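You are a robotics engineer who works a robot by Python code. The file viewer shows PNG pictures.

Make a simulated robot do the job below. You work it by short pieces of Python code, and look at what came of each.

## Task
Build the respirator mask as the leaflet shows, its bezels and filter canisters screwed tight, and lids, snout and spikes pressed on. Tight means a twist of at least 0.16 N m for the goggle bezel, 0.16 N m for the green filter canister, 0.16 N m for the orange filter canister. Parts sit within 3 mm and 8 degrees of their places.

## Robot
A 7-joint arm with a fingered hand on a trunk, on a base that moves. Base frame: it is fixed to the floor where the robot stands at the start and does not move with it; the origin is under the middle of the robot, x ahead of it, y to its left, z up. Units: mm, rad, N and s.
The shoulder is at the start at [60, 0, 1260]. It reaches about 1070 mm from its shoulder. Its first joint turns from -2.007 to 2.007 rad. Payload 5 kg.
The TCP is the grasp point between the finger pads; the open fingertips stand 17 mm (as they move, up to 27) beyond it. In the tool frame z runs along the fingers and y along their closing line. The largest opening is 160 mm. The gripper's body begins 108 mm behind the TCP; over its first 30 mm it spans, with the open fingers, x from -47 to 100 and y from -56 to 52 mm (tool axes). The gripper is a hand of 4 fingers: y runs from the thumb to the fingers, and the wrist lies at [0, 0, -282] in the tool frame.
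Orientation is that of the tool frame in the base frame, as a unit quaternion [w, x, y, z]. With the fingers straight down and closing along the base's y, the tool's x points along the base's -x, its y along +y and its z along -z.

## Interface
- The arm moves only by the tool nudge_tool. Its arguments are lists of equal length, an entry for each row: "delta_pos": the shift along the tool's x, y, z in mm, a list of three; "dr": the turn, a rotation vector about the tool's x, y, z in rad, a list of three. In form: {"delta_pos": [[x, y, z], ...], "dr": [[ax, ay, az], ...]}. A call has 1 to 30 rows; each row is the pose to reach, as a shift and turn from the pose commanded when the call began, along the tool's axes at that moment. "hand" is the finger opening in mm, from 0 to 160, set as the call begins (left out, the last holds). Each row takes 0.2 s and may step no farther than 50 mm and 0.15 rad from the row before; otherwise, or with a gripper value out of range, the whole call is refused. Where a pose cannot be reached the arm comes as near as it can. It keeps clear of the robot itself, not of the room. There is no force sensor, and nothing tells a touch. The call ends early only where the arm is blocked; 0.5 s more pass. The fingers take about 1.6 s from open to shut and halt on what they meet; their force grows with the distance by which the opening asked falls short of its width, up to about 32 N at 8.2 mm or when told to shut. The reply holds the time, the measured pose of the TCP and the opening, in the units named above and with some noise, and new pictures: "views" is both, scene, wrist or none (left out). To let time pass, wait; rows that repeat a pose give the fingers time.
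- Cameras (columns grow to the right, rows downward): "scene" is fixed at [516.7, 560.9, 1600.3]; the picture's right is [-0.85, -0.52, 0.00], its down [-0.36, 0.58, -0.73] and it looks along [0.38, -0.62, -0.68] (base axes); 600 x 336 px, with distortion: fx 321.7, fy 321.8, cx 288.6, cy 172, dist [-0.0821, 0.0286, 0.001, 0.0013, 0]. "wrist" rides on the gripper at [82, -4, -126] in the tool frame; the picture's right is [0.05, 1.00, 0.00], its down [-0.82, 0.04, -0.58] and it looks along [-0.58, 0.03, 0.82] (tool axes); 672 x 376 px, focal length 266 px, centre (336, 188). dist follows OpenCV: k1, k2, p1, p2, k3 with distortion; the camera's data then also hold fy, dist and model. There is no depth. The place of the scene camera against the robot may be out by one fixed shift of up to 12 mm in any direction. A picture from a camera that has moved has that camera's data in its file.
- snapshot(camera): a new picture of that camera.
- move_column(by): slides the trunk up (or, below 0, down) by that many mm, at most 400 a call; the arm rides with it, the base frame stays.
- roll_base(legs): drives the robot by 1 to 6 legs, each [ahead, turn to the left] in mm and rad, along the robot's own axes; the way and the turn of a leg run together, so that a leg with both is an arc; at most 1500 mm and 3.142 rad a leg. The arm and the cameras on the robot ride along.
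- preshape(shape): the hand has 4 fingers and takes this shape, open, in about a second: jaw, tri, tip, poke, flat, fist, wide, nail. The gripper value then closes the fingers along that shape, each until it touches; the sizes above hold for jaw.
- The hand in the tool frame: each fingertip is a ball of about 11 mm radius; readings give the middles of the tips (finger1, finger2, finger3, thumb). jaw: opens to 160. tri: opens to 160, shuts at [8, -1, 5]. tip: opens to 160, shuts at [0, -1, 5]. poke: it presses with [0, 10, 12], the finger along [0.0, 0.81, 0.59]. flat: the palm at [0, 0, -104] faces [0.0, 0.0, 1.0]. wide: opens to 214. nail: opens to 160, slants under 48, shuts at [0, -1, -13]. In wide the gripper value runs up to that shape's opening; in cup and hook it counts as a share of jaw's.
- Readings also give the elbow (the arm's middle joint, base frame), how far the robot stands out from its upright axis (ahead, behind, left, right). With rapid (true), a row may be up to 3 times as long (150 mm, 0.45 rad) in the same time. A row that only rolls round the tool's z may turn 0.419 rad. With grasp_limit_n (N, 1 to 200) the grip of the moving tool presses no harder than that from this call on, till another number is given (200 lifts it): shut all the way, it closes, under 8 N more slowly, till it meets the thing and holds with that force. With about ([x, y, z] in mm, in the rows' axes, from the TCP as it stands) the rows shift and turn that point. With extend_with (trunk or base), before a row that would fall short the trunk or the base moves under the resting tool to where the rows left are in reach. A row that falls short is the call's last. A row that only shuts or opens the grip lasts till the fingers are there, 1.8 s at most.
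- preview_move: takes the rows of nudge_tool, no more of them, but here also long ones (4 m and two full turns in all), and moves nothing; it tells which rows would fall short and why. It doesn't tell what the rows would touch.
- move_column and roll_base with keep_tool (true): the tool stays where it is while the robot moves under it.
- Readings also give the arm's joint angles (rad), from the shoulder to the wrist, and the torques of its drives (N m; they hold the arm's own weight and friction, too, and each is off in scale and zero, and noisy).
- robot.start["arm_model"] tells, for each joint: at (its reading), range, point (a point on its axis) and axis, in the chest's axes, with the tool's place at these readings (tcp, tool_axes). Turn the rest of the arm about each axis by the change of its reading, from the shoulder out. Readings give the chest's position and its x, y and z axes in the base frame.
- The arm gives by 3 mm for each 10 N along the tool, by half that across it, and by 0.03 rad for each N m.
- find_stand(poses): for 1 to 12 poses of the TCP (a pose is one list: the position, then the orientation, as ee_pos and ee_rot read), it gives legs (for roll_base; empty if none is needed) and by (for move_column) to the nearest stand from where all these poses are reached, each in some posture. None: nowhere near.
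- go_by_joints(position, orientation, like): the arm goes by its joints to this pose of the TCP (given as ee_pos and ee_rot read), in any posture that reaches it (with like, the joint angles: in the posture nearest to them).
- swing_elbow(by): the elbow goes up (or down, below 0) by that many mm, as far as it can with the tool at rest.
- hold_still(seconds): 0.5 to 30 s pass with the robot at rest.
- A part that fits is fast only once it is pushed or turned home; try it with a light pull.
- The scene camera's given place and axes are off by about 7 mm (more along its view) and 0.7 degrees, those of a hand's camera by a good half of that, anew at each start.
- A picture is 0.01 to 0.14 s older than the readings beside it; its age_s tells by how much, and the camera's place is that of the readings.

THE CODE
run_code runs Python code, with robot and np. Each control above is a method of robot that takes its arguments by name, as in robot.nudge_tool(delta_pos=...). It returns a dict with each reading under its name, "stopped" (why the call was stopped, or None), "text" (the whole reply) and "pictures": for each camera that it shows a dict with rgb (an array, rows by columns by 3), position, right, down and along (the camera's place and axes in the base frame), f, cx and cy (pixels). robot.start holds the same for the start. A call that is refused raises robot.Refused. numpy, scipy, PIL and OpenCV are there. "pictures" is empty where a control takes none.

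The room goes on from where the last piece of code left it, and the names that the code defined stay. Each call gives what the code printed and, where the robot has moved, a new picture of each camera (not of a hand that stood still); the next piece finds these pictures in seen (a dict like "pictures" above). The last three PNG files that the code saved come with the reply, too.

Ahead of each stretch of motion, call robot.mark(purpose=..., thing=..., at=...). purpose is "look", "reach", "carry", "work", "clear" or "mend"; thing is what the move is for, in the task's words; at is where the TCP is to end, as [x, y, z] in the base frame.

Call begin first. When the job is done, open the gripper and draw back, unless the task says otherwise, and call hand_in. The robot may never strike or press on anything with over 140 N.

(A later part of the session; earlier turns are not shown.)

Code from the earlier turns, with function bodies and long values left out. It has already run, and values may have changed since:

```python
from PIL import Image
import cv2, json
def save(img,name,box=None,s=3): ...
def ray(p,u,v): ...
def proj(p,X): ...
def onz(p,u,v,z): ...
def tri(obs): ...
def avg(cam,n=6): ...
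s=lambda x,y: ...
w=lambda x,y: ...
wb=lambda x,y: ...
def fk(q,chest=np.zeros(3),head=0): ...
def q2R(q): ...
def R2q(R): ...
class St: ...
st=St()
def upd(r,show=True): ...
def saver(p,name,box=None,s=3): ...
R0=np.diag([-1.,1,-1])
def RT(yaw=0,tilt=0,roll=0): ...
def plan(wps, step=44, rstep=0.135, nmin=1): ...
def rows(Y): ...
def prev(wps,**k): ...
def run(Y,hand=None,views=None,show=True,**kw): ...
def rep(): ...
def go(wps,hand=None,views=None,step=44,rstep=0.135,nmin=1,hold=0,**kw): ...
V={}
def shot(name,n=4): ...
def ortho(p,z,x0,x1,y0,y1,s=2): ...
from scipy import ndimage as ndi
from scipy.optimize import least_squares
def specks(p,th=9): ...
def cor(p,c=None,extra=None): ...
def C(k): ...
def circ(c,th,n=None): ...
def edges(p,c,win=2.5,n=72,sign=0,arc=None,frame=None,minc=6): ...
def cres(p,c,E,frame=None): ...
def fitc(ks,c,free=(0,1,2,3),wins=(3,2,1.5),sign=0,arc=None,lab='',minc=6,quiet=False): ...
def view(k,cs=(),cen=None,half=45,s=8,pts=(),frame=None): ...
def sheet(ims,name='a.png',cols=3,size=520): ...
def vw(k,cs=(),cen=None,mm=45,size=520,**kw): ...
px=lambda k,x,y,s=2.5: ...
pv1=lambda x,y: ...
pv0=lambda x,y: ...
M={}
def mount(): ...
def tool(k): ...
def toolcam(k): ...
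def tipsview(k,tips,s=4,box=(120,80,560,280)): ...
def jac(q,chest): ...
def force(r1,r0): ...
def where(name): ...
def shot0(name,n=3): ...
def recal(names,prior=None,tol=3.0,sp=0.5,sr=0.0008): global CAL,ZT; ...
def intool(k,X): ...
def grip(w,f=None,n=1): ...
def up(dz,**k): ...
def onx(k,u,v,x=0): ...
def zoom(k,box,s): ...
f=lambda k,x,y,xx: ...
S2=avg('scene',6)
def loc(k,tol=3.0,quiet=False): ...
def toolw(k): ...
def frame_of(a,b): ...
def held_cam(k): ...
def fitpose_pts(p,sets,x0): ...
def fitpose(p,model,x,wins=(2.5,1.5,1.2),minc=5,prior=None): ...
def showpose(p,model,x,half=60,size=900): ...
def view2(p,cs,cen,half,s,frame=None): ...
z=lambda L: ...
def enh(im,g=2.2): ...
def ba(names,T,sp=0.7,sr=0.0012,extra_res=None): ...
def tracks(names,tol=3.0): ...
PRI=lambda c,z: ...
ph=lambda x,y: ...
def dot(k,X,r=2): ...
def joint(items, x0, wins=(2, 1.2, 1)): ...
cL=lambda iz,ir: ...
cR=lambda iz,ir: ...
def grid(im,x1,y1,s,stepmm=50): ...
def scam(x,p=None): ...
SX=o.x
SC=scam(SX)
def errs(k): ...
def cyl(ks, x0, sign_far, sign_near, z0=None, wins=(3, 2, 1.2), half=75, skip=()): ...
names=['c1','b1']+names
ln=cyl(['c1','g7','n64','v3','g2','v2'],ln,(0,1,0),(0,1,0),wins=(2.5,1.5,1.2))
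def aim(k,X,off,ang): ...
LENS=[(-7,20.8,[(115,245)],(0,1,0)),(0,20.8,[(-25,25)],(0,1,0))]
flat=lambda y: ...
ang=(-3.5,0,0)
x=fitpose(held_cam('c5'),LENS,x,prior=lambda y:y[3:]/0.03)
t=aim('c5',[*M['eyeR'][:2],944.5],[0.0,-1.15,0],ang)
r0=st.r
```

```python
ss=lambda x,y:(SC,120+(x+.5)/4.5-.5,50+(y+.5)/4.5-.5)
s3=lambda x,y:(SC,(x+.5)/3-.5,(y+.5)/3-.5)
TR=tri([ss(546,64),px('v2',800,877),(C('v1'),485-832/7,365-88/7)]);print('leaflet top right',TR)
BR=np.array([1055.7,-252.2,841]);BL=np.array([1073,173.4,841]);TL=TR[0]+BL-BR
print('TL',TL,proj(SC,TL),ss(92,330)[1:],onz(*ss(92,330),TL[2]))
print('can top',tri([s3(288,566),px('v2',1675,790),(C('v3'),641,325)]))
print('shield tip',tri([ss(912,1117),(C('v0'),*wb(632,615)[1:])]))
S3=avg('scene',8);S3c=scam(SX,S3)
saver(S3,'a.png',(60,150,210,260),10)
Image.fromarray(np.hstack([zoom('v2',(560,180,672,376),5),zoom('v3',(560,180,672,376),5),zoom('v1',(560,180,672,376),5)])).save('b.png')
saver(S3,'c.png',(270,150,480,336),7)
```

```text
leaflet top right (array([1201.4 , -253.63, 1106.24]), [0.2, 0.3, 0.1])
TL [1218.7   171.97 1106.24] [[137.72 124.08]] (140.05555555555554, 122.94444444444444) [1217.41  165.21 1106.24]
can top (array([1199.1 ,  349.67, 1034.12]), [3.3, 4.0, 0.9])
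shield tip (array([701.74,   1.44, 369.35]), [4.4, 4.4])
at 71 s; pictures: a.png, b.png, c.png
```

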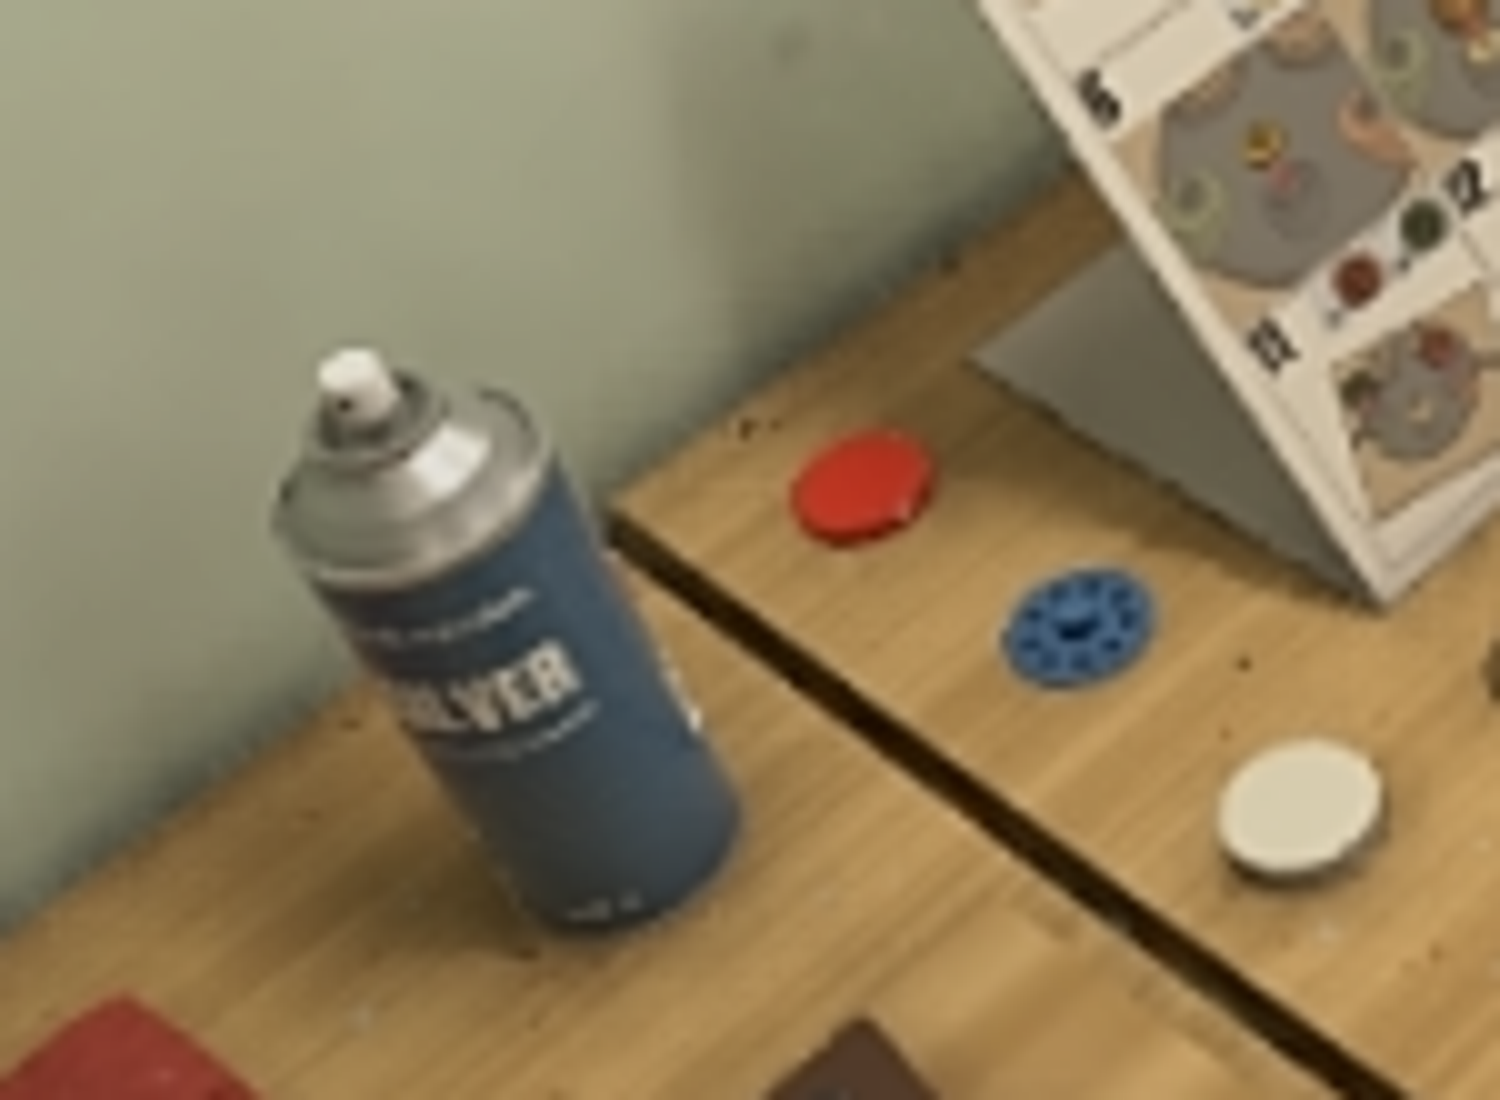

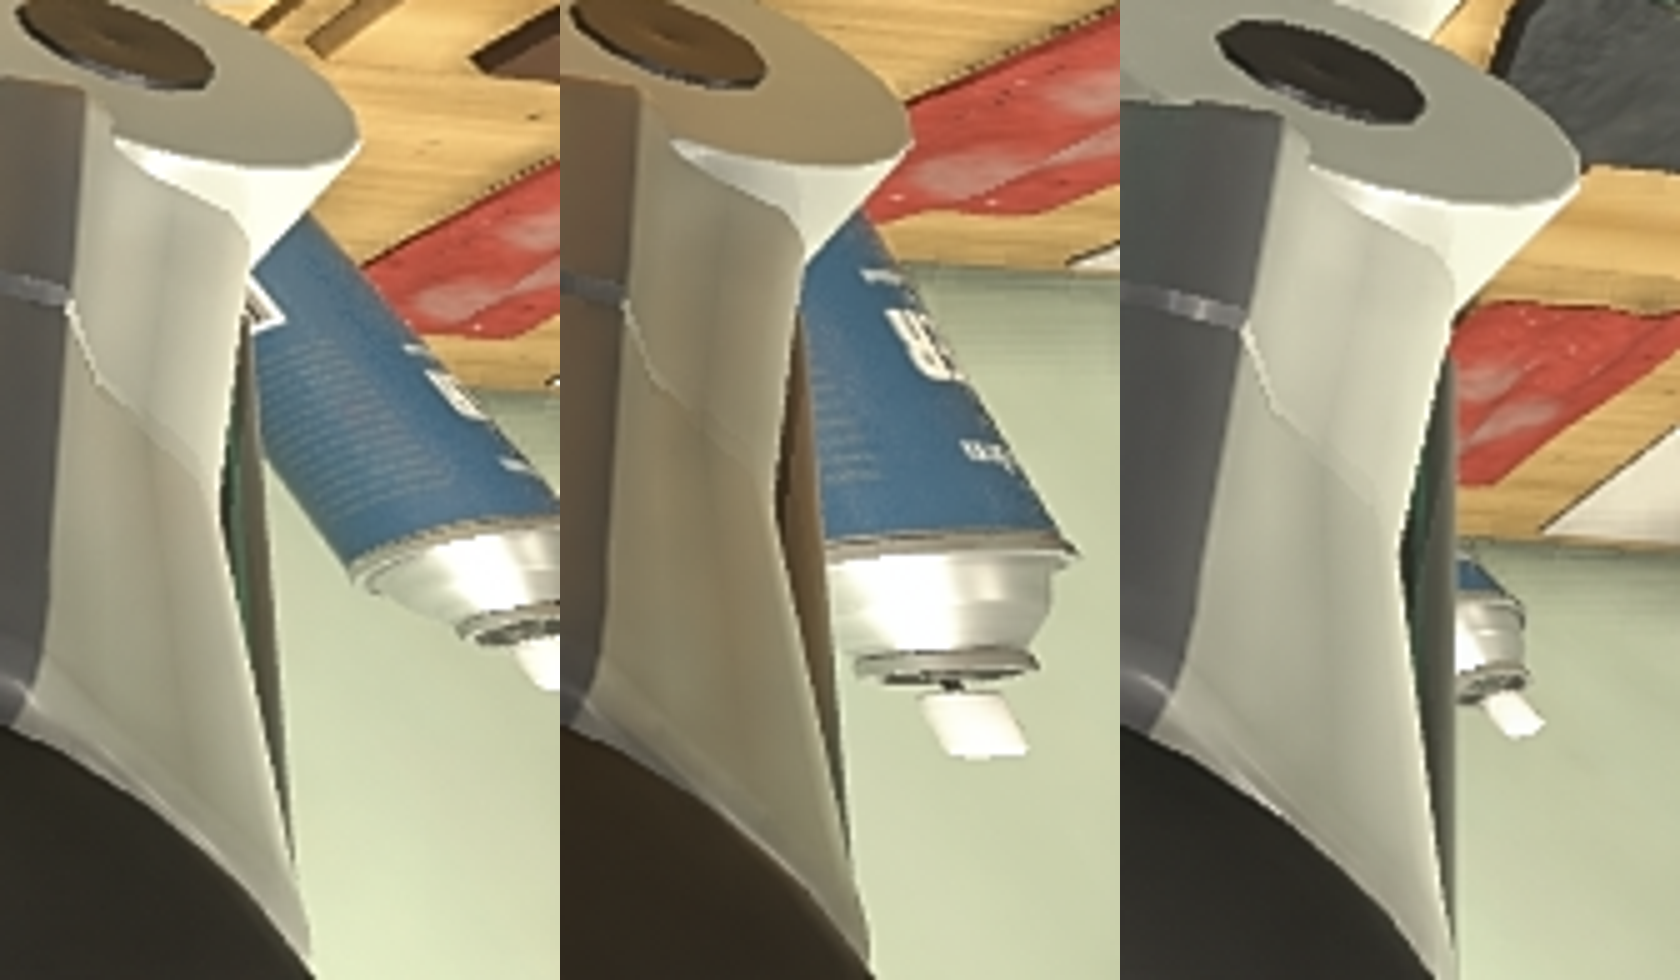

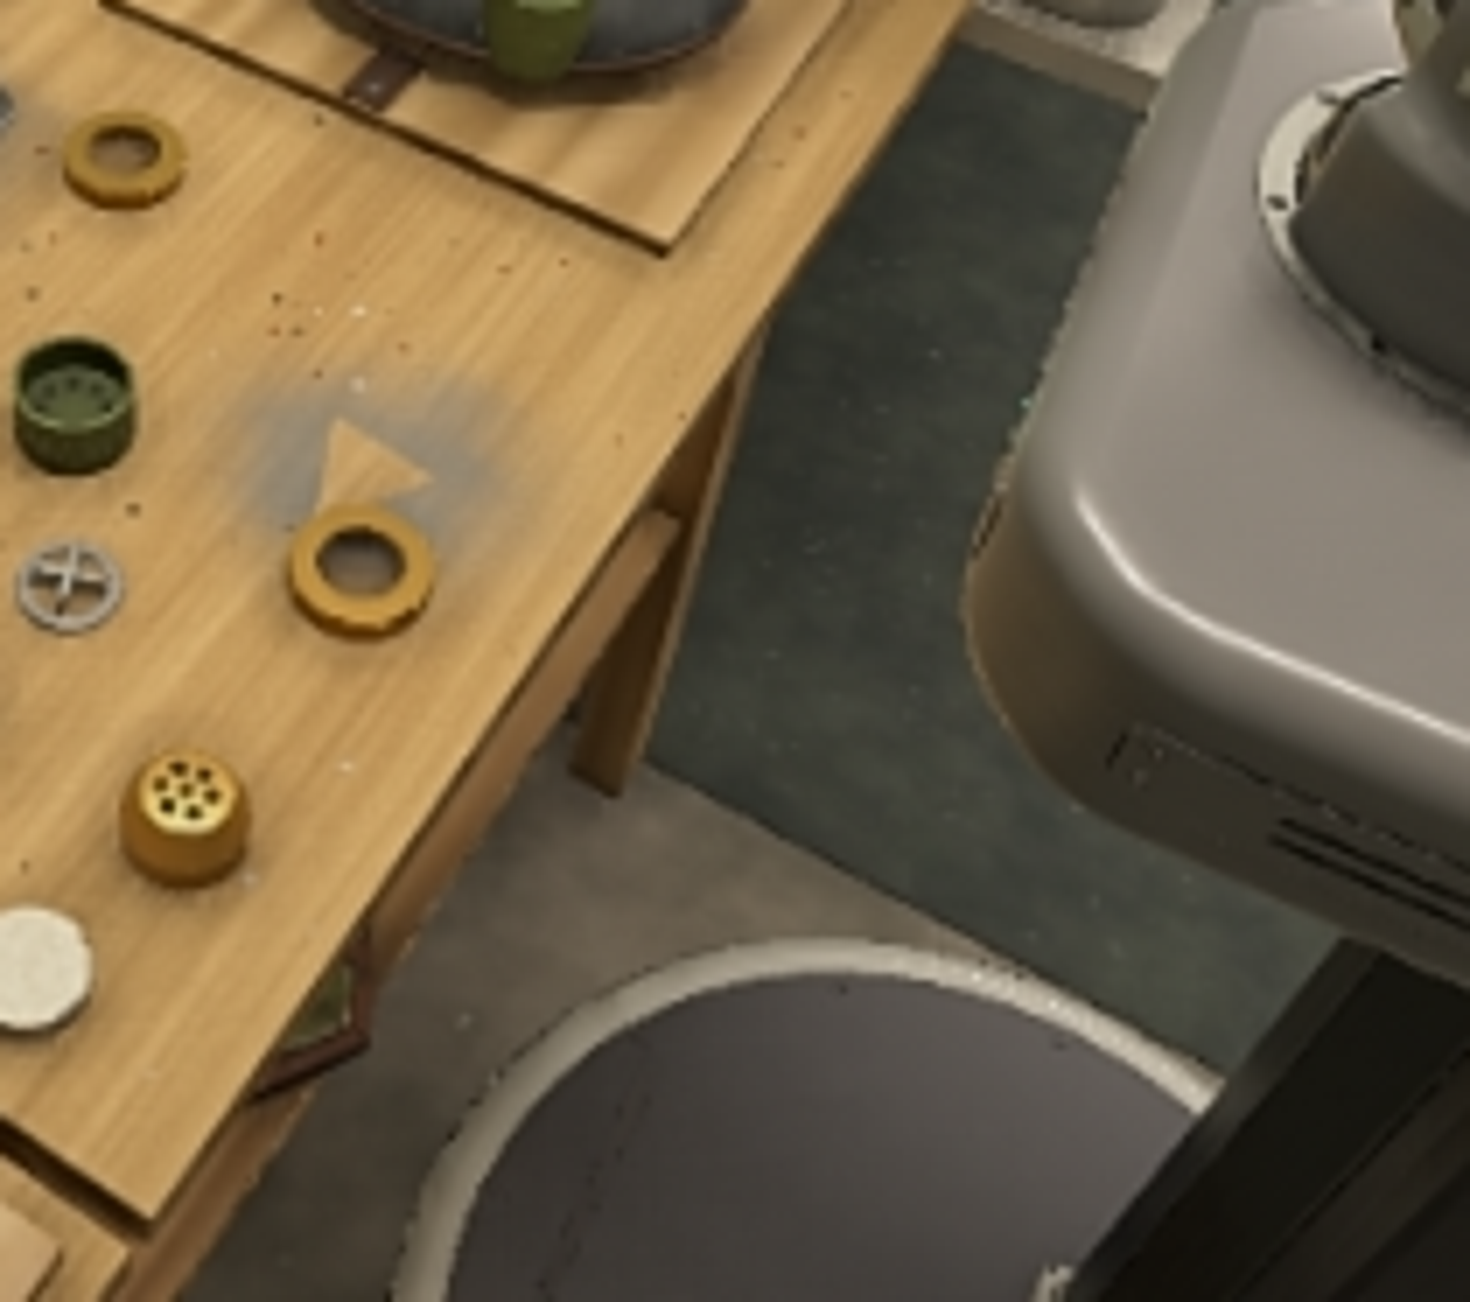

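```python
sc=lambda x,y:(S3c,270+(x+.5)/7-.5,150+(y+.5)/7-.5)
rim=[(398,1290),(425,1180),(490,1085),(570,1015),(680,962),(820,938),(950,952),(1080,1000),(1220,1085)]
for zz in (150,200,250,300,350):
    Pp=np.array([onz(*sc(*a),zz) for a in rim]);print(zz,np.hypot(Pp[:,0]-348.5,Pp[:,1]+1).round(0),Pp[[0,2,4,8],:2].round(0).tolist())
print('shelf corner',tri([sc(680,517),(C('v0'),*wb(915,643)[1:])]),'leg foot',tri([sc(617,795),(C('v0'),*wb(903,718)[1:])]))
for zz in (1000,1050,1100,1150): print('chest',zz,[onz(*sc(*a),zz).round(0)[:2].tolist() for a in [(1075,480),(1170,600),(1200,90),(965,600),(1080,790)]])
print('column',[onz(*sc(1080,1290),zz).round(0) for zz in(200,300,400)])
print('legL',onz(C('v0'),*wb(553,672)[1:],0),onz(C('v0'),*wb(530,668)[1:],0))
sa=lambda x,y:(S3c,60+(x+.5)/10-.5,150+(y+.5)/10-.5)
print('lens',onz(*sa(863,484),847.7),'blue',onz(*sa(1079,630),843),'foot',onz(*sa(972,358),842),'BL',onz(*sa(1385,610),841),'table corner',onz(*sa(610,505),840.7),'back',onz(*sa(100,875),840.7))
Pc=np.array([onz(*sa(*a),840.7)[:2] for a in[(530,912),(600,935),(680,908),(730,855),(742,800)]])
o=least_squares(lambda c:np.hypot(*(Pc-c[:2]).T)-c[2],[1197,352,32]);print('can',o.x)
print('can nozzle',tri([sa(352,366),(C('v3'),560+(975-560+.5)/5-.5,180+750/5-.5),(C('v1'),560+(1522-1120)/5-.5,180+728/5-.5)]))
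```

```text
150 [294. 309. 317. 326. 337. 350. 359. 365. 371.] [[640.0, 40.0], [647.0, -108.0], [572.0, -253.0], [229.0, -353.0]]
200 [293. 303. 306. 310. 315. 323. 329. 332. 338.] [[636.0, 58.0], [643.0, -85.0], [570.0, -225.0], [239.0, -321.0]]
250 [293. 298. 296. 295. 294. 297. 299. 300. 305.] [[631.0, 76.0], [638.0, -62.0], [568.0, -197.0], [249.0, -290.0]]
300 [294. 295. 288. 281. 275. 271. 270. 268. 272.] [[627.0, 94.0], [634.0, -39.0], [567.0, -169.0], [259.0, -258.0]]
350 [297. 293. 281. 270. 257. 247. 241. 236. 239.] [[623.0, 112.0], [629.0, -16.0], [565.0, -141.0], [269.0, -226.0]]
shelf corner (array([ 685.18, -435.1 ,  366.36]), [1.0, 1.0]) leg foot (array([ 675.49, -446.37,   -1.04]), [1.2, 1.2])
chest 1000 [[490.0, -4.0], [450.0, 29.0], [496.0, -229.0], [508.0, 63.0], [458.0, 113.0]]
chest 1050 [[492.0, 43.0], [456.0, 74.0], [498.0, -163.0], [509.0, 105.0], [463.0, 150.0]]
chest 1100 [[495.0, 91.0], [462.0, 118.0], [500.0, -96.0], [510.0, 147.0], [468.0, 188.0]]
chest 1150 [[497.0, 138.0], [468.0, 163.0], [502.0, -29.0], [510.0, 188.0], [473.0, 226.0]]
column [array([ 283., -149.,  200.]), array([300., -98., 300.]), array([317., -48., 400.])]
legL [728.82 261.15   0.  ] [734.38 310.25   0.  ]
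lens [1243.53  222.22  847.7 ] blue [1144.71  225.37  843.  ] foot [1261.77  162.56  842.  ] BL [1072.22  169.39  841.  ] table corner [1313.41  268.48  840.7 ] back [1323.93  441.54  840.7 ]
can [1200.18  349.63   31.75]
can nozzle (array([1198.47,  349.18, 1038.19]), [0.5, 0.8, 0.7])
at 71 s; pictures: none, as the robot has not moved
```

```python
for n,u,v,xx in [('f1 dist',617,154,40),('f1 mid',619,201,41.5),('f2 dist',451,192,10),('f2 mid',508,243,11.5),('th dist',204,176,12),('th mid',106,234,15)]:
    print(n,onx('c1',u-.5,v-.5,xx))
def seg(a,b,r,n=6): return [np.r_[np.array(a)+(np.array(b,float)-a)*t,r] for t in np.linspace(0,1,n)]
def handpts():
    H={}
    for nm,sx in(('f1',30),('f3',-30)):
        H[nm]=seg((sx,123,-12),(sx,113,-36),11)+seg((sx,113,-36),(sx,90,-66),13)+seg((sx,90,-66),(sx,40,-115),14)+seg((sx,110,-3),(sx,102,-28),11)
    H['f2']=seg((0,34,-11),(0,57,-20),11)+seg((0,57,-20),(0,74,-52),13)+seg((0,74,-52),(0,40,-115),14)
    H['th']=seg((0,-36,-14),(0,-58,-22),13)+seg((0,-58,-22),(0,-72,-56),17)+seg((0,-72,-56),(0,-38,-115),18)
    H['palm']=[np.r_[x,y,z,22] for x in np.linspace(-27,27,4) for y in np.linspace(-35,33,4) for z in(-125,-148)]
    H['cam']=seg((50,-4,-150),(84,-4,-138),22,3)
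    H['wrist']=seg((0,0,-170),(0,0,-215),42)+seg((0,0,-235),(0,0,-290),52)
    return {k:np.array(v) for k,v in H.items()}
HP=handpts()
A_,B_,C_=np.array([1072.2,169.4,841]),np.array([1217.4,165.2,1106.2]),np.array([1055.7,-252.2,841])
def d_leaf(X):
    u=B_-A_;Lu=np.linalg.norm(u);u/=Lu;v=C_-A_;v-=u*(v@u);Lv=np.linalg.norm(v);v/=Lv
    d=X-A_;Q=A_+np.clip(d@u,0,Lu)[:,None]*u+np.clip(d@v,0,Lv)[:,None]*v
    return np.linalg.norm(X-Q,axis=1)-2
def d_can(X):
    r=np.hypot(X[:,0]-1199.5,X[:,1]-349.5)
    d1=np.hypot(np.maximum(r-33,0),np.maximum(X[:,2]-1000,0));d2=np.hypot(np.maximum(r-20,0),np.maximum(X[:,2]-1040,0))
    return np.minimum(d1,d2)
def d_wall(X): return 1313+0.05*(X[:,1]-268)-X[:,0]
def clear(p,ang,det=False):
    R=RT(*ang);out={}
    for k,h in HP.items():
        X=p+h[:,:3]@R.T
        for n,f in(('leaf',d_leaf),('can',d_can),('wall',d_wall)): out[k+'-'+n]=(f(X)-h[:,3]).min()
    if det: return {k:round(v,1) for k,v in out.items() if v<25}
    return min(out.values())
LF=np.array([1243.5,222.2,842])
for yaw in(-5,-10,-15,-20,-25,-30):
  for tl in(0,8,14):
    ang=(yaw,tl,tl/7);R=RT(*ang);w=LF-282*R[:,2]
    print(ang[:2],clear(LF+R[:,1]*1.2,ang,True),'base x for reach 772:',round(w[0]-60-np.sqrt(772**2-w[1]**2-(1260-w[2])**2)))
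```

```text
f1 dist [ 40.   107.46 -36.95]
f1 mid [ 41.5   78.16 -69.58]
f2 dist [ 10.    57.15 -24.55]
f2 mid [ 11.5   66.51 -57.91]
th dist [ 12.   -59.41 -23.5 ]
th mid [ 15.   -74.31 -64.5 ]
(-5, 0) {'f1-can': np.float64(-13.0), 'f3-wall': np.float64(19.8), 'palm-wall': np.float64(16.9), 'wrist-leaf': np.float64(9.9), 'wrist-wall': np.float64(15.2)} base x for reach 772: 457
(-5, 8) {'f1-can': np.float64(-13.0), 'f3-wall': np.float64(23.1), 'f2-can': np.float64(21.1), 'palm-leaf': np.float64(19.9), 'wrist-leaf': np.float64(2.0)} base x for reach 772: 417
(-5, 14) {'f1-can': np.float64(-13.0), 'f3-wall': np.float64(24.6), 'f2-can': np.float64(17.8), 'palm-leaf': np.float64(11.2), 'wrist-leaf': np.float64(1.2)} base x for reach 772: 388
(-10, 0) {'f1-can': np.float64(-10.4), 'f3-wall': np.float64(10.2), 'palm-wall': np.float64(14.1), 'wrist-leaf': np.float64(10.0), 'wrist-wall': np.float64(15.1)} base x for reach 772: 457
(-10, 8) {'f1-can': np.float64(-13.0), 'f3-wall': np.float64(13.3), 'palm-leaf': np.float64(20.5), 'wrist-leaf': np.float64(5.0)} base x for reach 772: 418
(-10, 14) {'f1-can': np.float64(-13.0), 'f3-wall': np.float64(15.1), 'f2-can': np.float64(21.5), 'palm-leaf': np.float64(13.4), 'wrist-leaf': np.float64(6.1)} base x for reach 772: 390
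(-15, 0) {'f1-can': np.float64(-0.5), 'f3-wall': np.float64(0.7), 'palm-wall': np.float64(11.6), 'wrist-leaf': np.float64(10.0), 'wrist-wall': np.float64(15.0)} base x for reach 772: 457
(-15, 8) {'f1-can': np.float64(-6.5), 'f3-wall': np.float64(3.0), 'palm-leaf': np.float64(22.1), 'wrist-leaf': np.float64(8.0)} base x for reach 772: 419
(-15, 14) {'f1-can': np.float64(-11.1), 'f3-wall': np.float64(5.5), 'palm-leaf': np.float64(16.9), 'wrist-leaf': np.float64(11.0)} base x for reach 772: 393
(-20, 0) {'f1-can': np.float64(8.9), 'f3-wall': np.float64(-9.1), 'palm-wall': np.float64(9.3), 'wrist-leaf': np.float64(10.0), 'wrist-wall': np.float64(14.9)} base x for reach 772: 457
(-20, 8) {'f1-can': np.float64(1.0), 'f3-wall': np.float64(-6.9), 'palm-leaf': np.float64(24.6), 'wrist-leaf': np.float64(11.0)} base x for reach 772: 421
(-20, 14) {'f1-can': np.float64(-4.9), 'f3-wall': np.float64(-4.4), 'palm-leaf': np.float64(21.3), 'palm-can': np.float64(23.9), 'wrist-leaf': np.float64(15.7)} base x for reach 772: 395
(-25, 0) {'f1-can': np.float64(16.9), 'f3-wall': np.float64(-18.5), 'f2-wall': np.float64(24.8), 'palm-wall': np.float64(7.3), 'wrist-leaf': np.float64(10.0), 'wrist-wall': np.float64(14.8)} base x for reach 772: 457
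(-25, 8) {'f1-can': np.float64(8.0), 'f3-wall': np.float64(-16.2), 'palm-wall': np.float64(24.7), 'wrist-leaf': np.float64(13.9)} base x for reach 772: 423
(-25, 14) {'f1-can': np.float64(1.5), 'f3-wall': np.float64(-13.8), 'palm-can': np.float64(19.7), 'wrist-leaf': np.float64(20.4)} base x for reach 772: 399
(-30, 0) {'f1-can': np.float64(24.8), 'f3-wall': np.float64(-27.2), 'f2-wall': np.float64(18.9), 'palm-wall': np.float64(5.5), 'wrist-leaf': np.float64(10.0), 'wrist-wall': np.float64(14.7)} base x for reach 772: 457
(-30, 8) {'f1-can': np.float64(14.9), 'f3-wall': np.float64(-25.1), 'palm-can': np.float64(23.7), 'palm-wall': np.float64(22.5), 'wrist-leaf': np.float64(16.8)} base x for reach 772: 425
(-30, 14) {'f1-can': np.float64(7.5), 'f3-wall': np.float64(-22.7), 'palm-can': np.float64(16.2), 'wrist-leaf': np.float64(24.9)} base x for reach 772: 403
at 71 s; pictures: none, as the robot has not moved
```

```python
print(onz(C('v2'),518/2.5,555/2.5,840.7),onz(C('v2'),810/2.5,577/2.5,840.7),onz(C('v3'),660,52.5+180,840.7))
def wallimg(p,off,y0=-900,y1=700,z0=800,z1=1400,s=1.0):
    ys=np.arange(y1,y0,-1/s);zs=np.arange(z1,z0,-1/s);Z,Y=np.meshgrid(zs,ys,indexing='ij');X=1313+0.058*(Y-268)+off
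    uv=proj(p,np.stack([X.ravel(),Y.ravel(),Z.ravel()],1)).reshape(*X.shape,2).astype(np.float32)
    im=cv2.remap(p['rgb'].astype(np.float32),uv[...,0],uv[...,1],cv2.INTER_CUBIC)
    return im
def hp(im):
    g=np.log(im.clip(1,None)).mean(2);return np.clip(128+(ndi.gaussian_filter(g,3)-ndi.gaussian_filter(g,22))*5000,0,255).astype(np.uint8)
Image.fromarray(np.vstack([hp(wallimg(p,20,z1=1300)) for p in(S3c,C('v2'),C('v1'))])).save('a.png')
```

```text
[1266.91 -529.62  840.7 ] [1282.72 -257.57  840.7 ] [1334.16  650.39  840.7 ]
at 71 s; pictures: a.png
```

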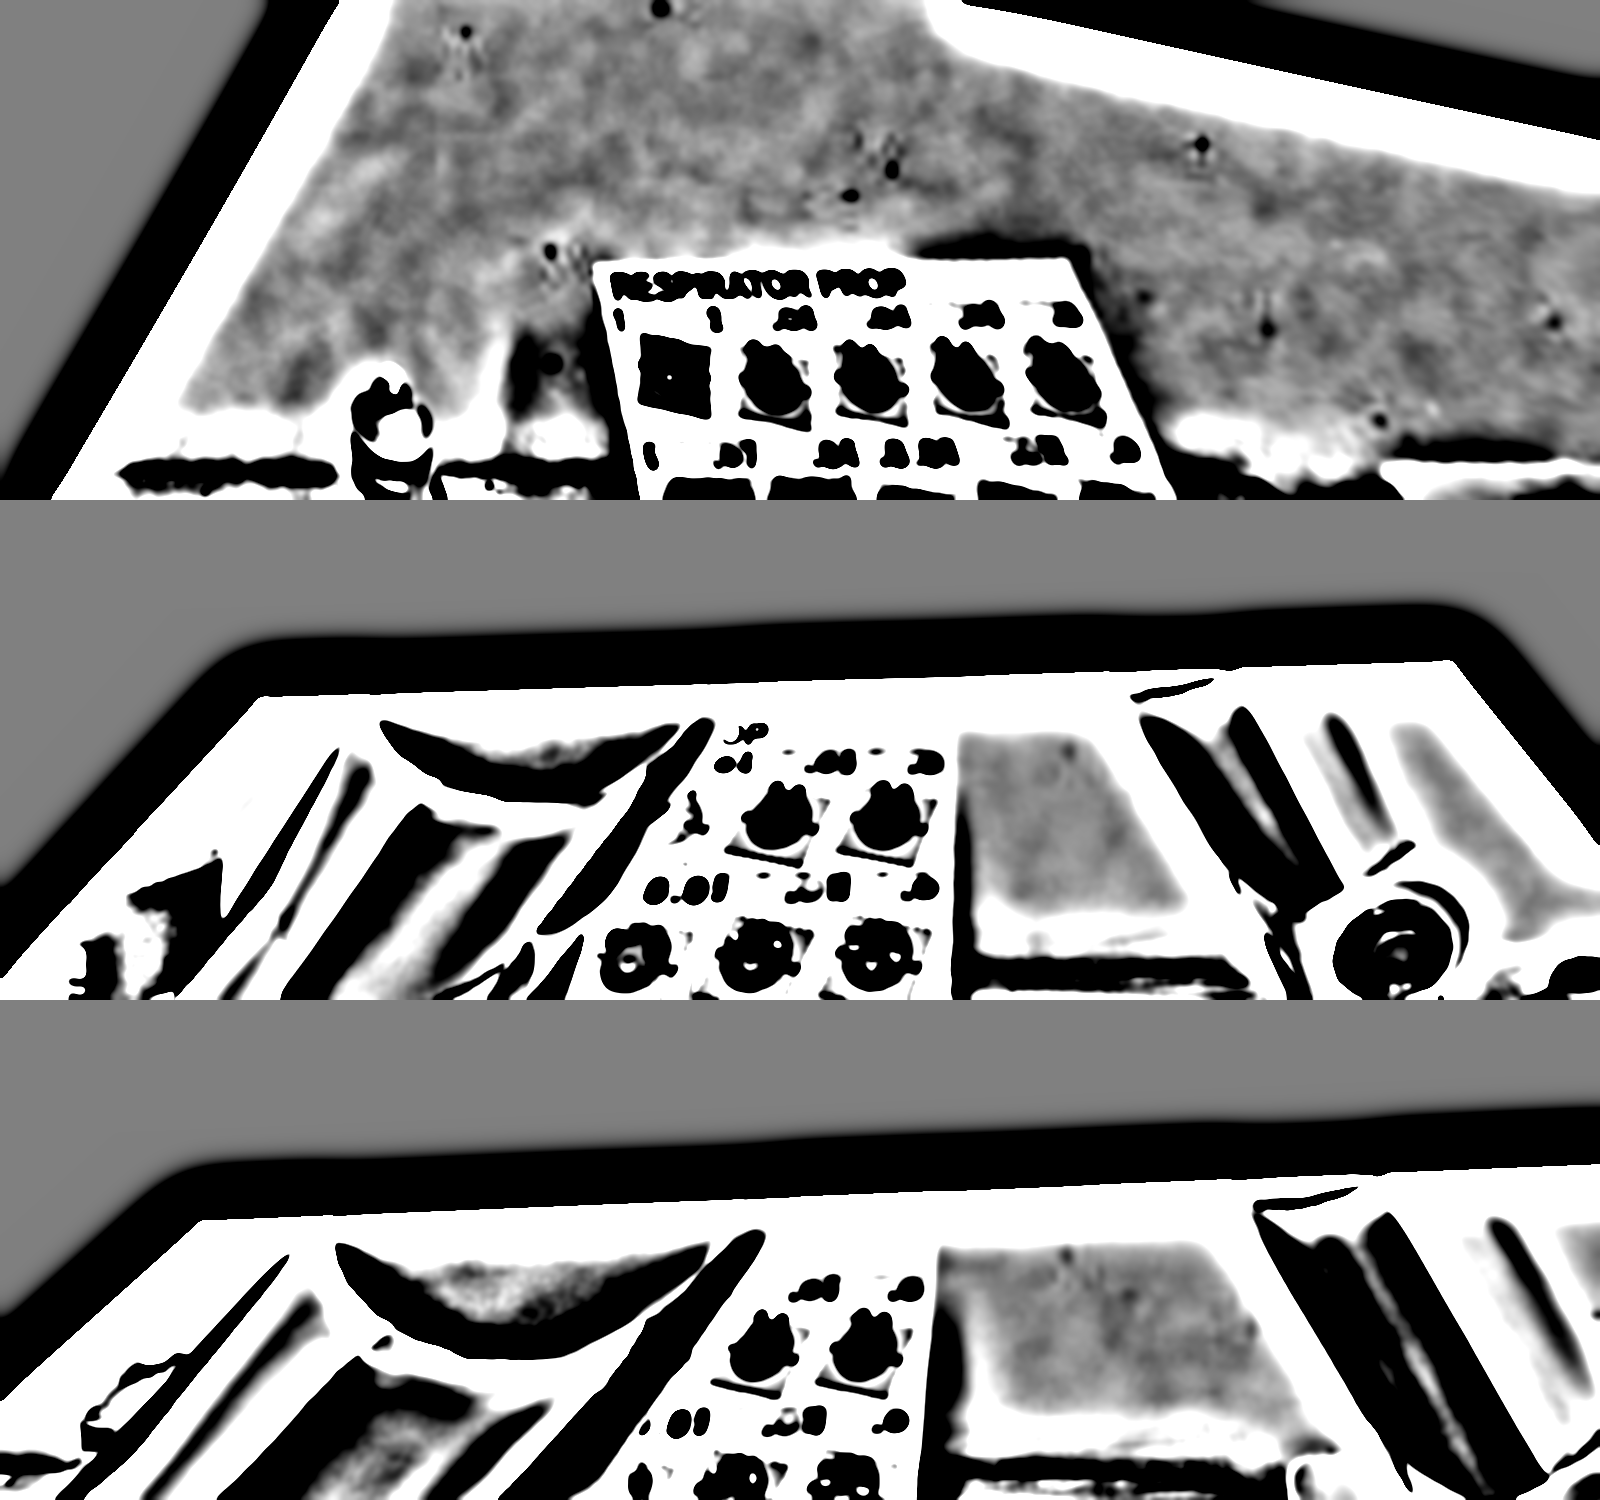

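```python
def d_wall(X): return 1320+0.058*(X[:,1]-268)-X[:,0]
def handpts():
    H={}
    for nm,sx in(('f1',30),('f3',-30)):
        H[nm]=seg((sx,123,-12),(sx,107,-37),10.5)+seg((sx,107,-37),(sx,78,-70),12.5)+seg((sx,78,-70),(sx,35,-112),14)+seg((sx,110,-3),(sx,98,-30),10.5)
    H['f2']=seg((0,34,-11),(0,57,-24),11)+seg((0,57,-24),(0,66,-58),13)+seg((0,66,-58),(0,35,-112),14)
    H['th']=seg((0,-36,-14),(0,-59,-23),13)+seg((0,-59,-23),(0,-74,-64),17)+seg((0,-74,-64),(0,-38,-115),18)
    H['palm']=[np.r_[x,y,z,22] for x in np.linspace(-27,27,4) for y in np.linspace(-35,33,4) for z in(-125,-148)]
    H['cam']=seg((50,-4,-150),(84,-4,-138),22,3)
    H['wrist']=seg((0,0,-170),(0,0,-215),42)+seg((0,0,-235),(0,0,-290),50)
    return {k:np.array(v) for k,v in H.items()}
HP=handpts();HA=np.vstack(list(HP.values()))
def clearf(p,R):
    X=p+HA[:,:3]@R.T
    return (np.minimum(np.minimum(d_leaf(X),d_can(X)),d_wall(X))-HA[:,3]).min()
angs=[(yw,tl,tl/7) for yw in list(range(-36,1,2))+list(range(40,125,5)) for tl in(0,4,8,12,16)]
Rs=[RT(*a) for a in angs]
for xx in(1273,1258,1243.5,1228,1210,1190,1170):
    row=[]
    for yy in(188,200,211,222,237,252):
        c=[clearf(np.array([xx,yy,842.])+R[:,1]*1.2,R) for R in Rs];j=int(np.argmax(c));row.append('%5.1f(%d,%d)'%(c[j],*angs[j][:2]))
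    print(xx,*row)
for a in[(-18,2,0.3),(-18,4,0.6),(-19,6,0.8),(-20,8,1)]:
    R=RT(*a);w=LF-282*R[:,2];print(a,clear(LF+R[:,1]*1.2,a,True),round(w[0]-60-np.sqrt(772**2-w[1]**2-(1260-w[2])**2)))
```

```text
1273  -7.6(-2,0)  -1.3(-4,4)   2.6(-2,4)   3.5(-4,8)   2.9(-4,4)   0.7(-6,4)
1258  -4.5(-12,0)   2.5(-10,0)   4.0(-8,0)   4.4(-10,0)   1.7(-10,0)   0.7(-12,0)
1243.5  -8.7(-26,16)  -0.5(-22,16)   3.4(-20,16)   3.0(-18,4)   1.2(-18,0)  -2.2(-20,0)
1228  -4.1(-32,16)   2.0(-28,16)   4.5(-26,8)   6.2(60,0)  11.3(120,0)  12.1(120,0)
1210 -10.1(-36,12)  -0.6(-36,8)   5.8(-36,8)   4.9(70,0)  18.9(120,0)  16.8(80,4)
1190 -17.4(-32,8)  -9.7(-34,4)  -3.4(-36,4)   5.4(85,0)  15.2(95,0)  18.4(95,4)
1170 -17.7(-22,8) -14.5(55,0)  -6.7(45,0)  -1.9(45,0)   7.2(45,0)  12.6(45,4)
(-18, 2, 0.3) {'f1-can': np.float64(4.4), 'f3-wall': np.float64(3.2), 'palm-wall': np.float64(21.4), 'wrist-leaf': np.float64(10.2)} 448
(-18, 4, 0.6) {'f1-can': np.float64(3.0), 'f3-wall': np.float64(3.7), 'wrist-leaf': np.float64(9.8)} 438
(-19, 6, 0.8) {'f1-can': np.float64(3.2), 'f3-wall': np.float64(2.4), 'wrist-leaf': np.float64(11.5)} 430
(-20, 8, 1) {'f1-can': np.float64(3.3), 'f3-wall': np.float64(1.1), 'palm-leaf': np.float64(24.9), 'wrist-leaf': np.float64(13.6)} 422
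at 71 s; pictures: none, as the robot has not moved
```

```python
def overlay_hand(Sp,p,R,s=7,half=(75,85),H=None):
    Sp=scam(SX,Sp);H=HA if H is None else H
    X=p+H[:,:3]@R.T;uv=proj(Sp,X);c=proj(Sp,p-R[:,2]*150)[0];u0,v0=int(c[0]-half[0]),int(c[1]-half[1])
    im=np.array(Image.fromarray(Sp['rgb']).crop((u0,v0,u0+2*half[0],v0+2*half[1])).resize((2*half[0]*s,2*half[1]*s),Image.BICUBIC))
    m=np.zeros(im.shape[:2],np.uint8)
    for x_,h,q in zip(X,H,uv):
        d=x_-Sp['position'];d/=np.linalg.norm(d);a=np.cross(d,[0,0,1]);a/=np.linalg.norm(a);b=np.cross(d,a);th=np.linspace(0,6.28,24)
        pp=(proj(Sp,x_+h[3]*(np.outer(np.cos(th),a)+np.outer(np.sin(th),b)))-[u0,v0]+.5)*s-.5
        cv2.fillPoly(m,[pp.round().astype(np.int32)],1)
    cs,_=cv2.findContours(m,cv2.RETR_LIST,cv2.CHAIN_APPROX_NONE);cv2.drawContours(im,cs,-1,(0,255,255),1);return im
Image.fromarray(np.hstack([overlay_hand(S3,*toolw('c7'),half=(60,80)),overlay_hand(S2,*toolw('g7'),half=(60,80))])).save('a.png')
def handpts2(w):
    H=handpts();d=(48-w)/2
    H['f2']=seg((0,34-d,-11),(0,57-d,-23),11)+seg((0,57-d,-23),(0,66-.7*d,-58),13)+seg((0,66-.7*d,-58),(0,35,-112),14)
    H['th']=seg((0,-36+d,-14),(0,-59+d,-23),13)+seg((0,-59+d,-23),(0,-74+.7*d,-62),17)+seg((0,-74+.7*d,-62),(0,-38,-115),18)
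    return np.vstack([np.array(v) for v in H.values()])
def clearv(Ps,R,H):
    X=(Ps[:,None,:]+(H[:,:3]@R.T)[None]).reshape(-1,3)
    return (np.minimum(np.minimum(d_leaf(X),d_can(X)),d_wall(X)).reshape(len(Ps),-1)-H[:,3]).min(1)
H33=handpts2(33)
dxs=np.arange(-30,22,4);dys=np.arange(-16,62,4);G=np.array([(a,b) for a in dxs for b in dys])
for zz in(1130,1090,1060,1030,1000,970,940,910,880,860,842):
    best=[]
    for yw in range(-34,7,4):
        for tl in(4,):
            c=clearv(np.c_[G+LF[:2],np.full(len(G),zz)],RT(yw,tl,0.6),H33);j=c.argmax();best.append('%d:%.0f(%d,%d)'%(yw,c[j],*G[j]))
    print(zz,*best)
```

```text
1130 -34:9(-30,60) -30:16(-30,60) -26:23(-30,60) -22:30(-30,60) -18:38(-30,60) -14:45(-30,60) -10:54(-30,60) -6:62(-30,60) -2:61(-30,60) 2:61(-30,60) 6:61(-30,60)
1090 -34:9(-30,60) -30:16(-30,60) -26:23(-30,60) -22:30(-30,60) -18:38(-30,60) -14:45(-30,60) -10:47(-30,60) -6:45(-30,60) -2:44(-10,60) 2:44(-14,60) 6:45(-14,60)
1060 -34:9(-30,60) -30:16(-30,60) -26:23(-30,60) -22:30(-30,60) -18:30(-22,60) -14:29(-14,60) -10:30(-6,60) -6:29(2,60) -2:26(6,60) 2:24(-30,60) 6:25(-30,60)
1030 -34:9(-30,60) -30:15(-30,56) -26:17(-26,52) -22:18(-18,60) -18:18(-14,56) -14:21(-6,60) -10:21(2,60) -6:21(10,60) -2:18(18,60) 2:14(18,60) 6:9(18,60)
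1000 -34:9(-30,60) -30:12(-26,60) -26:13(-22,60) -22:14(-14,60) -18:14(-6,60) -14:14(-2,60) -10:14(6,60) -6:14(14,60) -2:12(18,60) 2:6(18,60) 6:1(18,60)
970 -34:3(-26,24) -30:2(-18,32) -26:1(-10,40) -22:3(-6,12) -18:3(2,36) -14:4(10,44) -10:6(18,60) -6:2(18,60) -2:-3(18,60) 2:-8(18,60) 6:-10(-30,-8)
940 -34:-1(-22,20) -30:1(-18,8) -26:2(-14,4) -22:3(-6,4) -18:2(2,4) -14:2(10,8) -10:3(18,8) -6:0(18,-4) -2:-6(18,-8) 2:-9(18,-16) 6:-10(-30,-4)
910 -34:2(-26,4) -30:3(-22,0) -26:3(-14,0) -22:3(-10,-4) -18:3(-2,-4) -14:3(6,-4) -10:5(14,-8) -6:4(18,-16) -2:-3(18,-16) 2:-9(18,-16) 6:-10(-30,0)
880 -34:4(-30,0) -30:4(-22,0) -26:3(-18,-8) -22:3(-10,-4) -18:3(-2,-4) -14:3(6,-4) -10:3(14,-4) -6:2(18,-8) -2:-3(18,-16) 2:-9(18,-16) 6:-10(-30,0)
860 -34:5(-30,-4) -30:4(-22,0) -26:3(-14,0) -22:3(-10,-4) -18:3(-2,-4) -14:3(6,-4) -10:3(14,-4) -6:2(18,-8) -2:-5(18,-16) 2:-9(18,-16) 6:-10(-30,-12)
842 -34:5(-30,-4) -30:4(-22,0) -26:3(-14,0) -22:3(-10,-4) -18:3(-2,-4) -14:3(6,-4) -10:3(14,-4) -6:2(18,-8) -2:-5(18,-12) 2:-9(18,-16) 6:-10(-30,-8)
at 71 s; pictures: a.png
```

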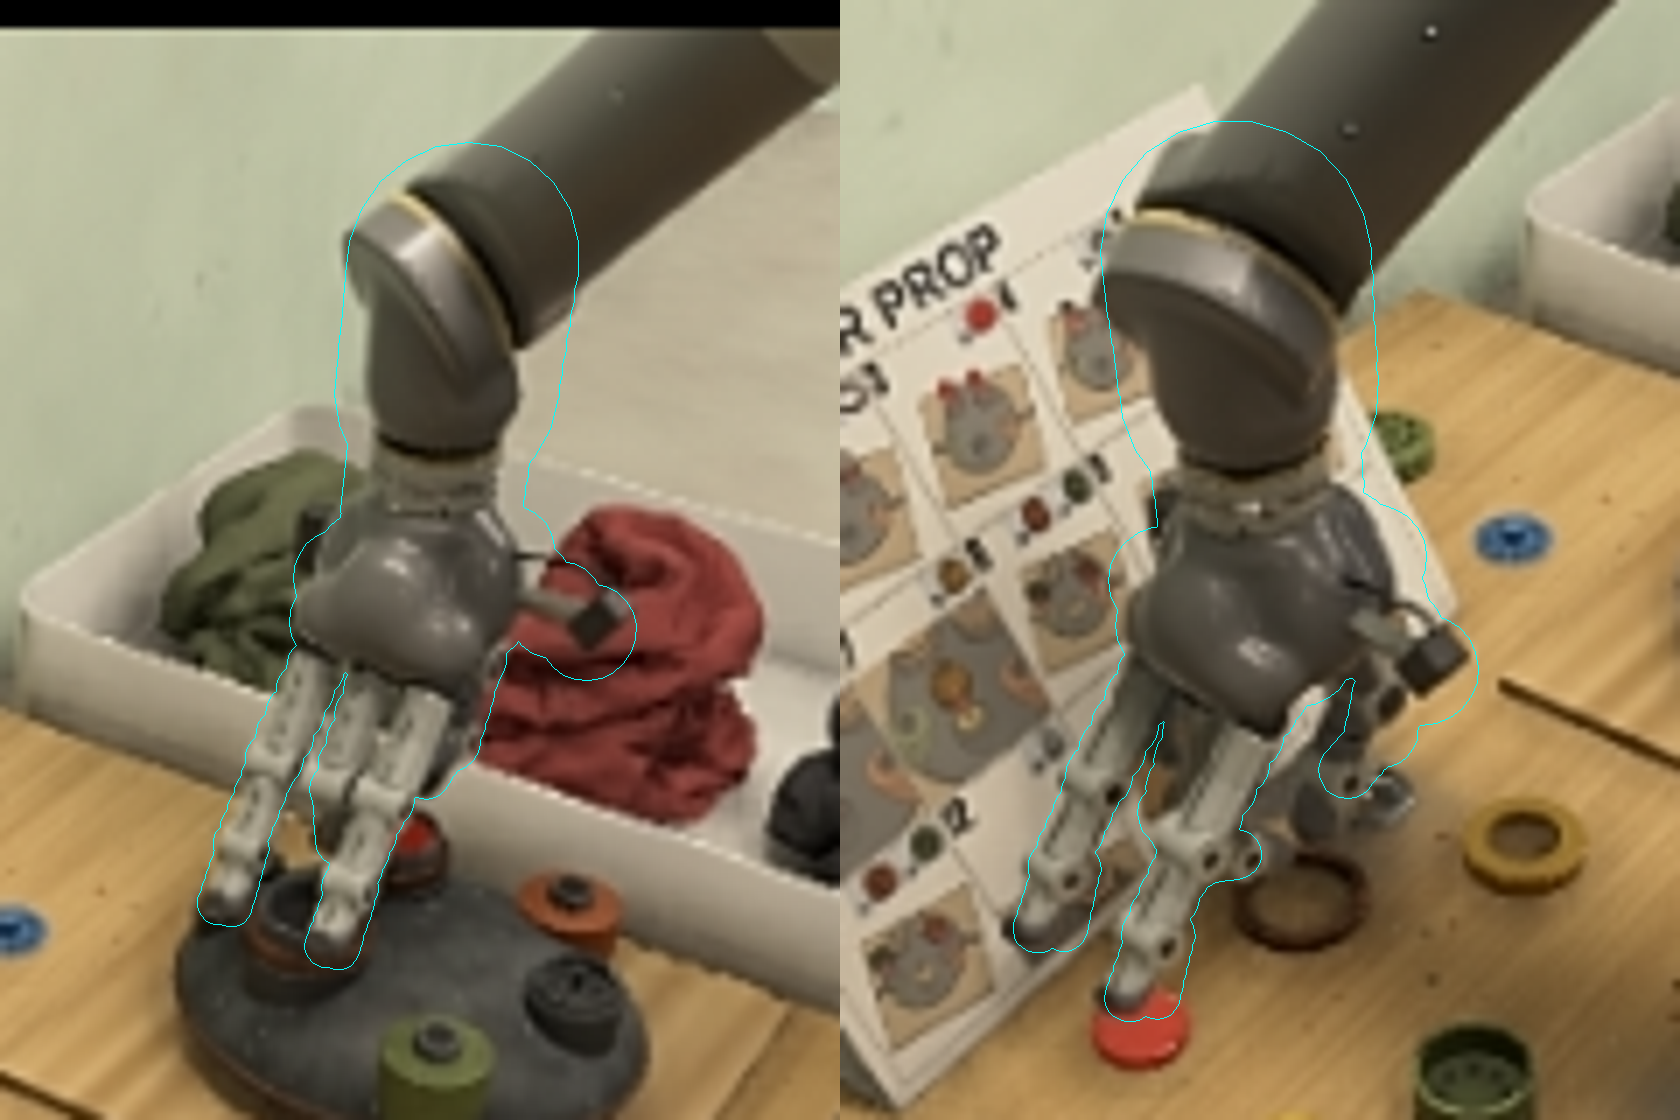

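```python
robot.mark(purpose='reach',thing='second red lens, beside the leaflet',at=[1228,282,1100])
wps=[((876,-372,985),(-4,0,0)),((930,-220,1040),(-7,1,0)),((1050,90,1100),(-13,3,0.4)),((1108,282,1110),(-17,4,0.6))]
r=prev(wps)
if 'every row' in r['text']:
    go(wps,hand=22,grasp_limit_n=200)
    p=where('d0');b0=np.array(st.r['robot x, y, heading'])
    r=upd(robot.roll_base(legs=[[105,0]]));print(r['text'])
    b1=np.array(r['robot x, y, heading']);print(b1-b0)
    p=where('d1')
```

```text
every row is in reach
fingertips at the last pose, as now bent (base frame): [[1115.0, 408.0, 1122.0], [1118.0, 314.0, 1121.0], [1171.0, 382.0, 1119.0], [1097.0, 245.0, 1123.0]]
t 75.4 cmd [1108.  282. 1110.] [-17.    4.    0.6] err [ 1.3 -2.2  1.3] rerr [ 0.05  0.26 -0.29] w 22.3 q [-0.24  1.02  0.39  0.8  -0.85  1.58 -1.2 ]
d0 tool [1110.48  279.04 1109.26] err [ 2.48 -2.96 -0.74] rerr [-0.04  0.15 -0.17] w 22.3 tips [[-0.3, 21.3, -11.2], [-0.1, -24.2, -13.9]] tau [-0.54, -34.84, 2.62, -12.0, 0.03, -0.1, 0.03]
t 76.9 p [1215.   279.4 1109.2] rot [0.033, 0.15, 0.988, 0.0] w 22.3 stop None q [-0.24  1.02  0.39  0.8  -0.84  1.57 -1.2 ]
t: 76.9
ee_pos: [1215.0, 279.4, 1109.2]
ee_rot: [0.033, 0.15, 0.988, 0.0]
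grip_width: 22.3
shape: nail
fingertips: [[30.3, 124.6, -15.1], [-0.3, 21.3, -11.2], [-28.7, 122.0, -12.9], [-0.1, -24.2, -13.9]]
joint angles: [-0.243, 1.018, 0.391, 0.801, -0.845, 1.569, -1.201]
joint torques: [-0.72, -34.57, 2.36, -12.28, -0.08, -0.01, -0.04]
elbow: [850.2, 96.7, 1433.6]
trunk travel left (down, up): [-870.0, 120.0]
robot x, y, heading: [456.7, -1.1, 0.002]
stands out: [839.0, 302.0, 427.0, 345.0]
chest position: [453.7, -0.8, 1260.1]
chest axes: [[1.0, -0.0019, -0.0006], [0.0019, 1.0, -0.0002], [0.0006, 0.0002, 1.0]]
[109.5  -1.2   0. ]
d1 tool [1216.51  279.53 1107.66] err [108.51  -2.47  -2.34] rerr [ 0.05  0.13 -0.18] w 22.3 tips [[-0.3, 21.3, -11.2], [-0.1, -24.2, -13.9]] tau [-0.72, -34.57, 2.36, -12.28, -0.08, -0.01, -0.04]
at 77 s; pictures: scene, wrist
```

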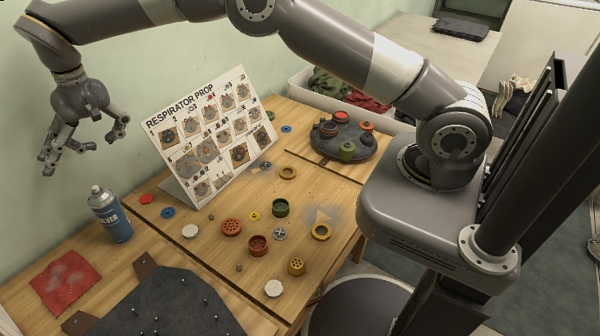

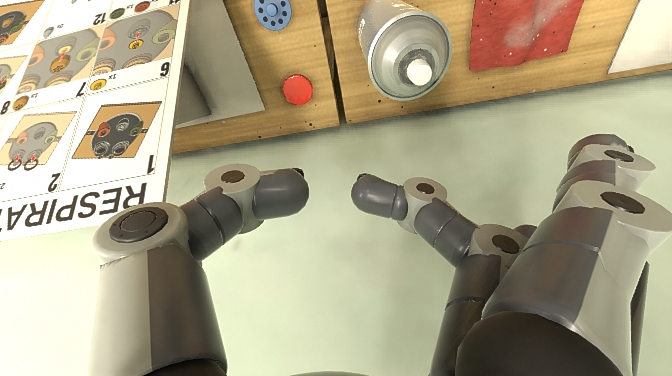

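```python
st.cp=st.cp+[105.2,0.1,0];V['d1']['cp']=st.cp.copy()
V['d1']['rgb']=avg('wrist',10)['rgb']
names=['d1','d0','c7','c5']+names;recal(names,PRI)
print(errs('d0'),errs('d1'))
lf=cyl(['d0','d1'],[1243.5,222.2,7.2,20.8],(0,1,0),(0,1,0),wins=(4,2.5,1.5,1.2))
Image.fromarray(np.vstack([zoom('d0',(150,0,500,200),4),zoom('d1',(150,0,500,200),4)])).save('a.png')
S4=scam(SX,avg('scene',8))
Image.fromarray(np.vstack([hp(wallimg(p,8,y0=0,y1=700,z0=820,z1=1120,s=2)[::1,::1]) for p in(S3c,C('d0'),C('d1'))])).save('b.png')
```

```text
rot deg [-0.39 -0.08 -0.12] shift [ 1.82  0.02 -1.65] f 0.0001 z 840.67 sd [0.04 0.03 0.04 0.74 0.9  0.86 0.11 0.62] med res 0.26 tracks 85
{'d1': 3, 'd0': 7, 'c7': 19, 'c5': 26, 'c1': 16, 'b1': 27, 'a1': 26, 'h4': 20, 'h2': 9, 'h1': 21, 'n64': 18, 'n18': 10, 'g7': 16, 'g5': 11, 'g4': 18, 'g2': 10, 'g1': 11, 'v4': 20, 'v3': 24, 'v2': 40, 'v1': 33, 'v0': 8}
(array([ 1.22, -2.17, -0.55]), array([[ 1.,  0.,  0.],
       [-0.,  1.,  0.],
       [-0., -0.,  1.]])) (array([ 3.2 , -2.21, -3.  ]), array([[ 1.,  0.,  0.],
       [-0.,  1., -0.],
       [-0.,  0.,  1.]]))
[1245.21  219.57    5.97   21.3 ] inl 0.78 [30, 30, 25, 30]
at 77 s; pictures: a.png, b.png
```

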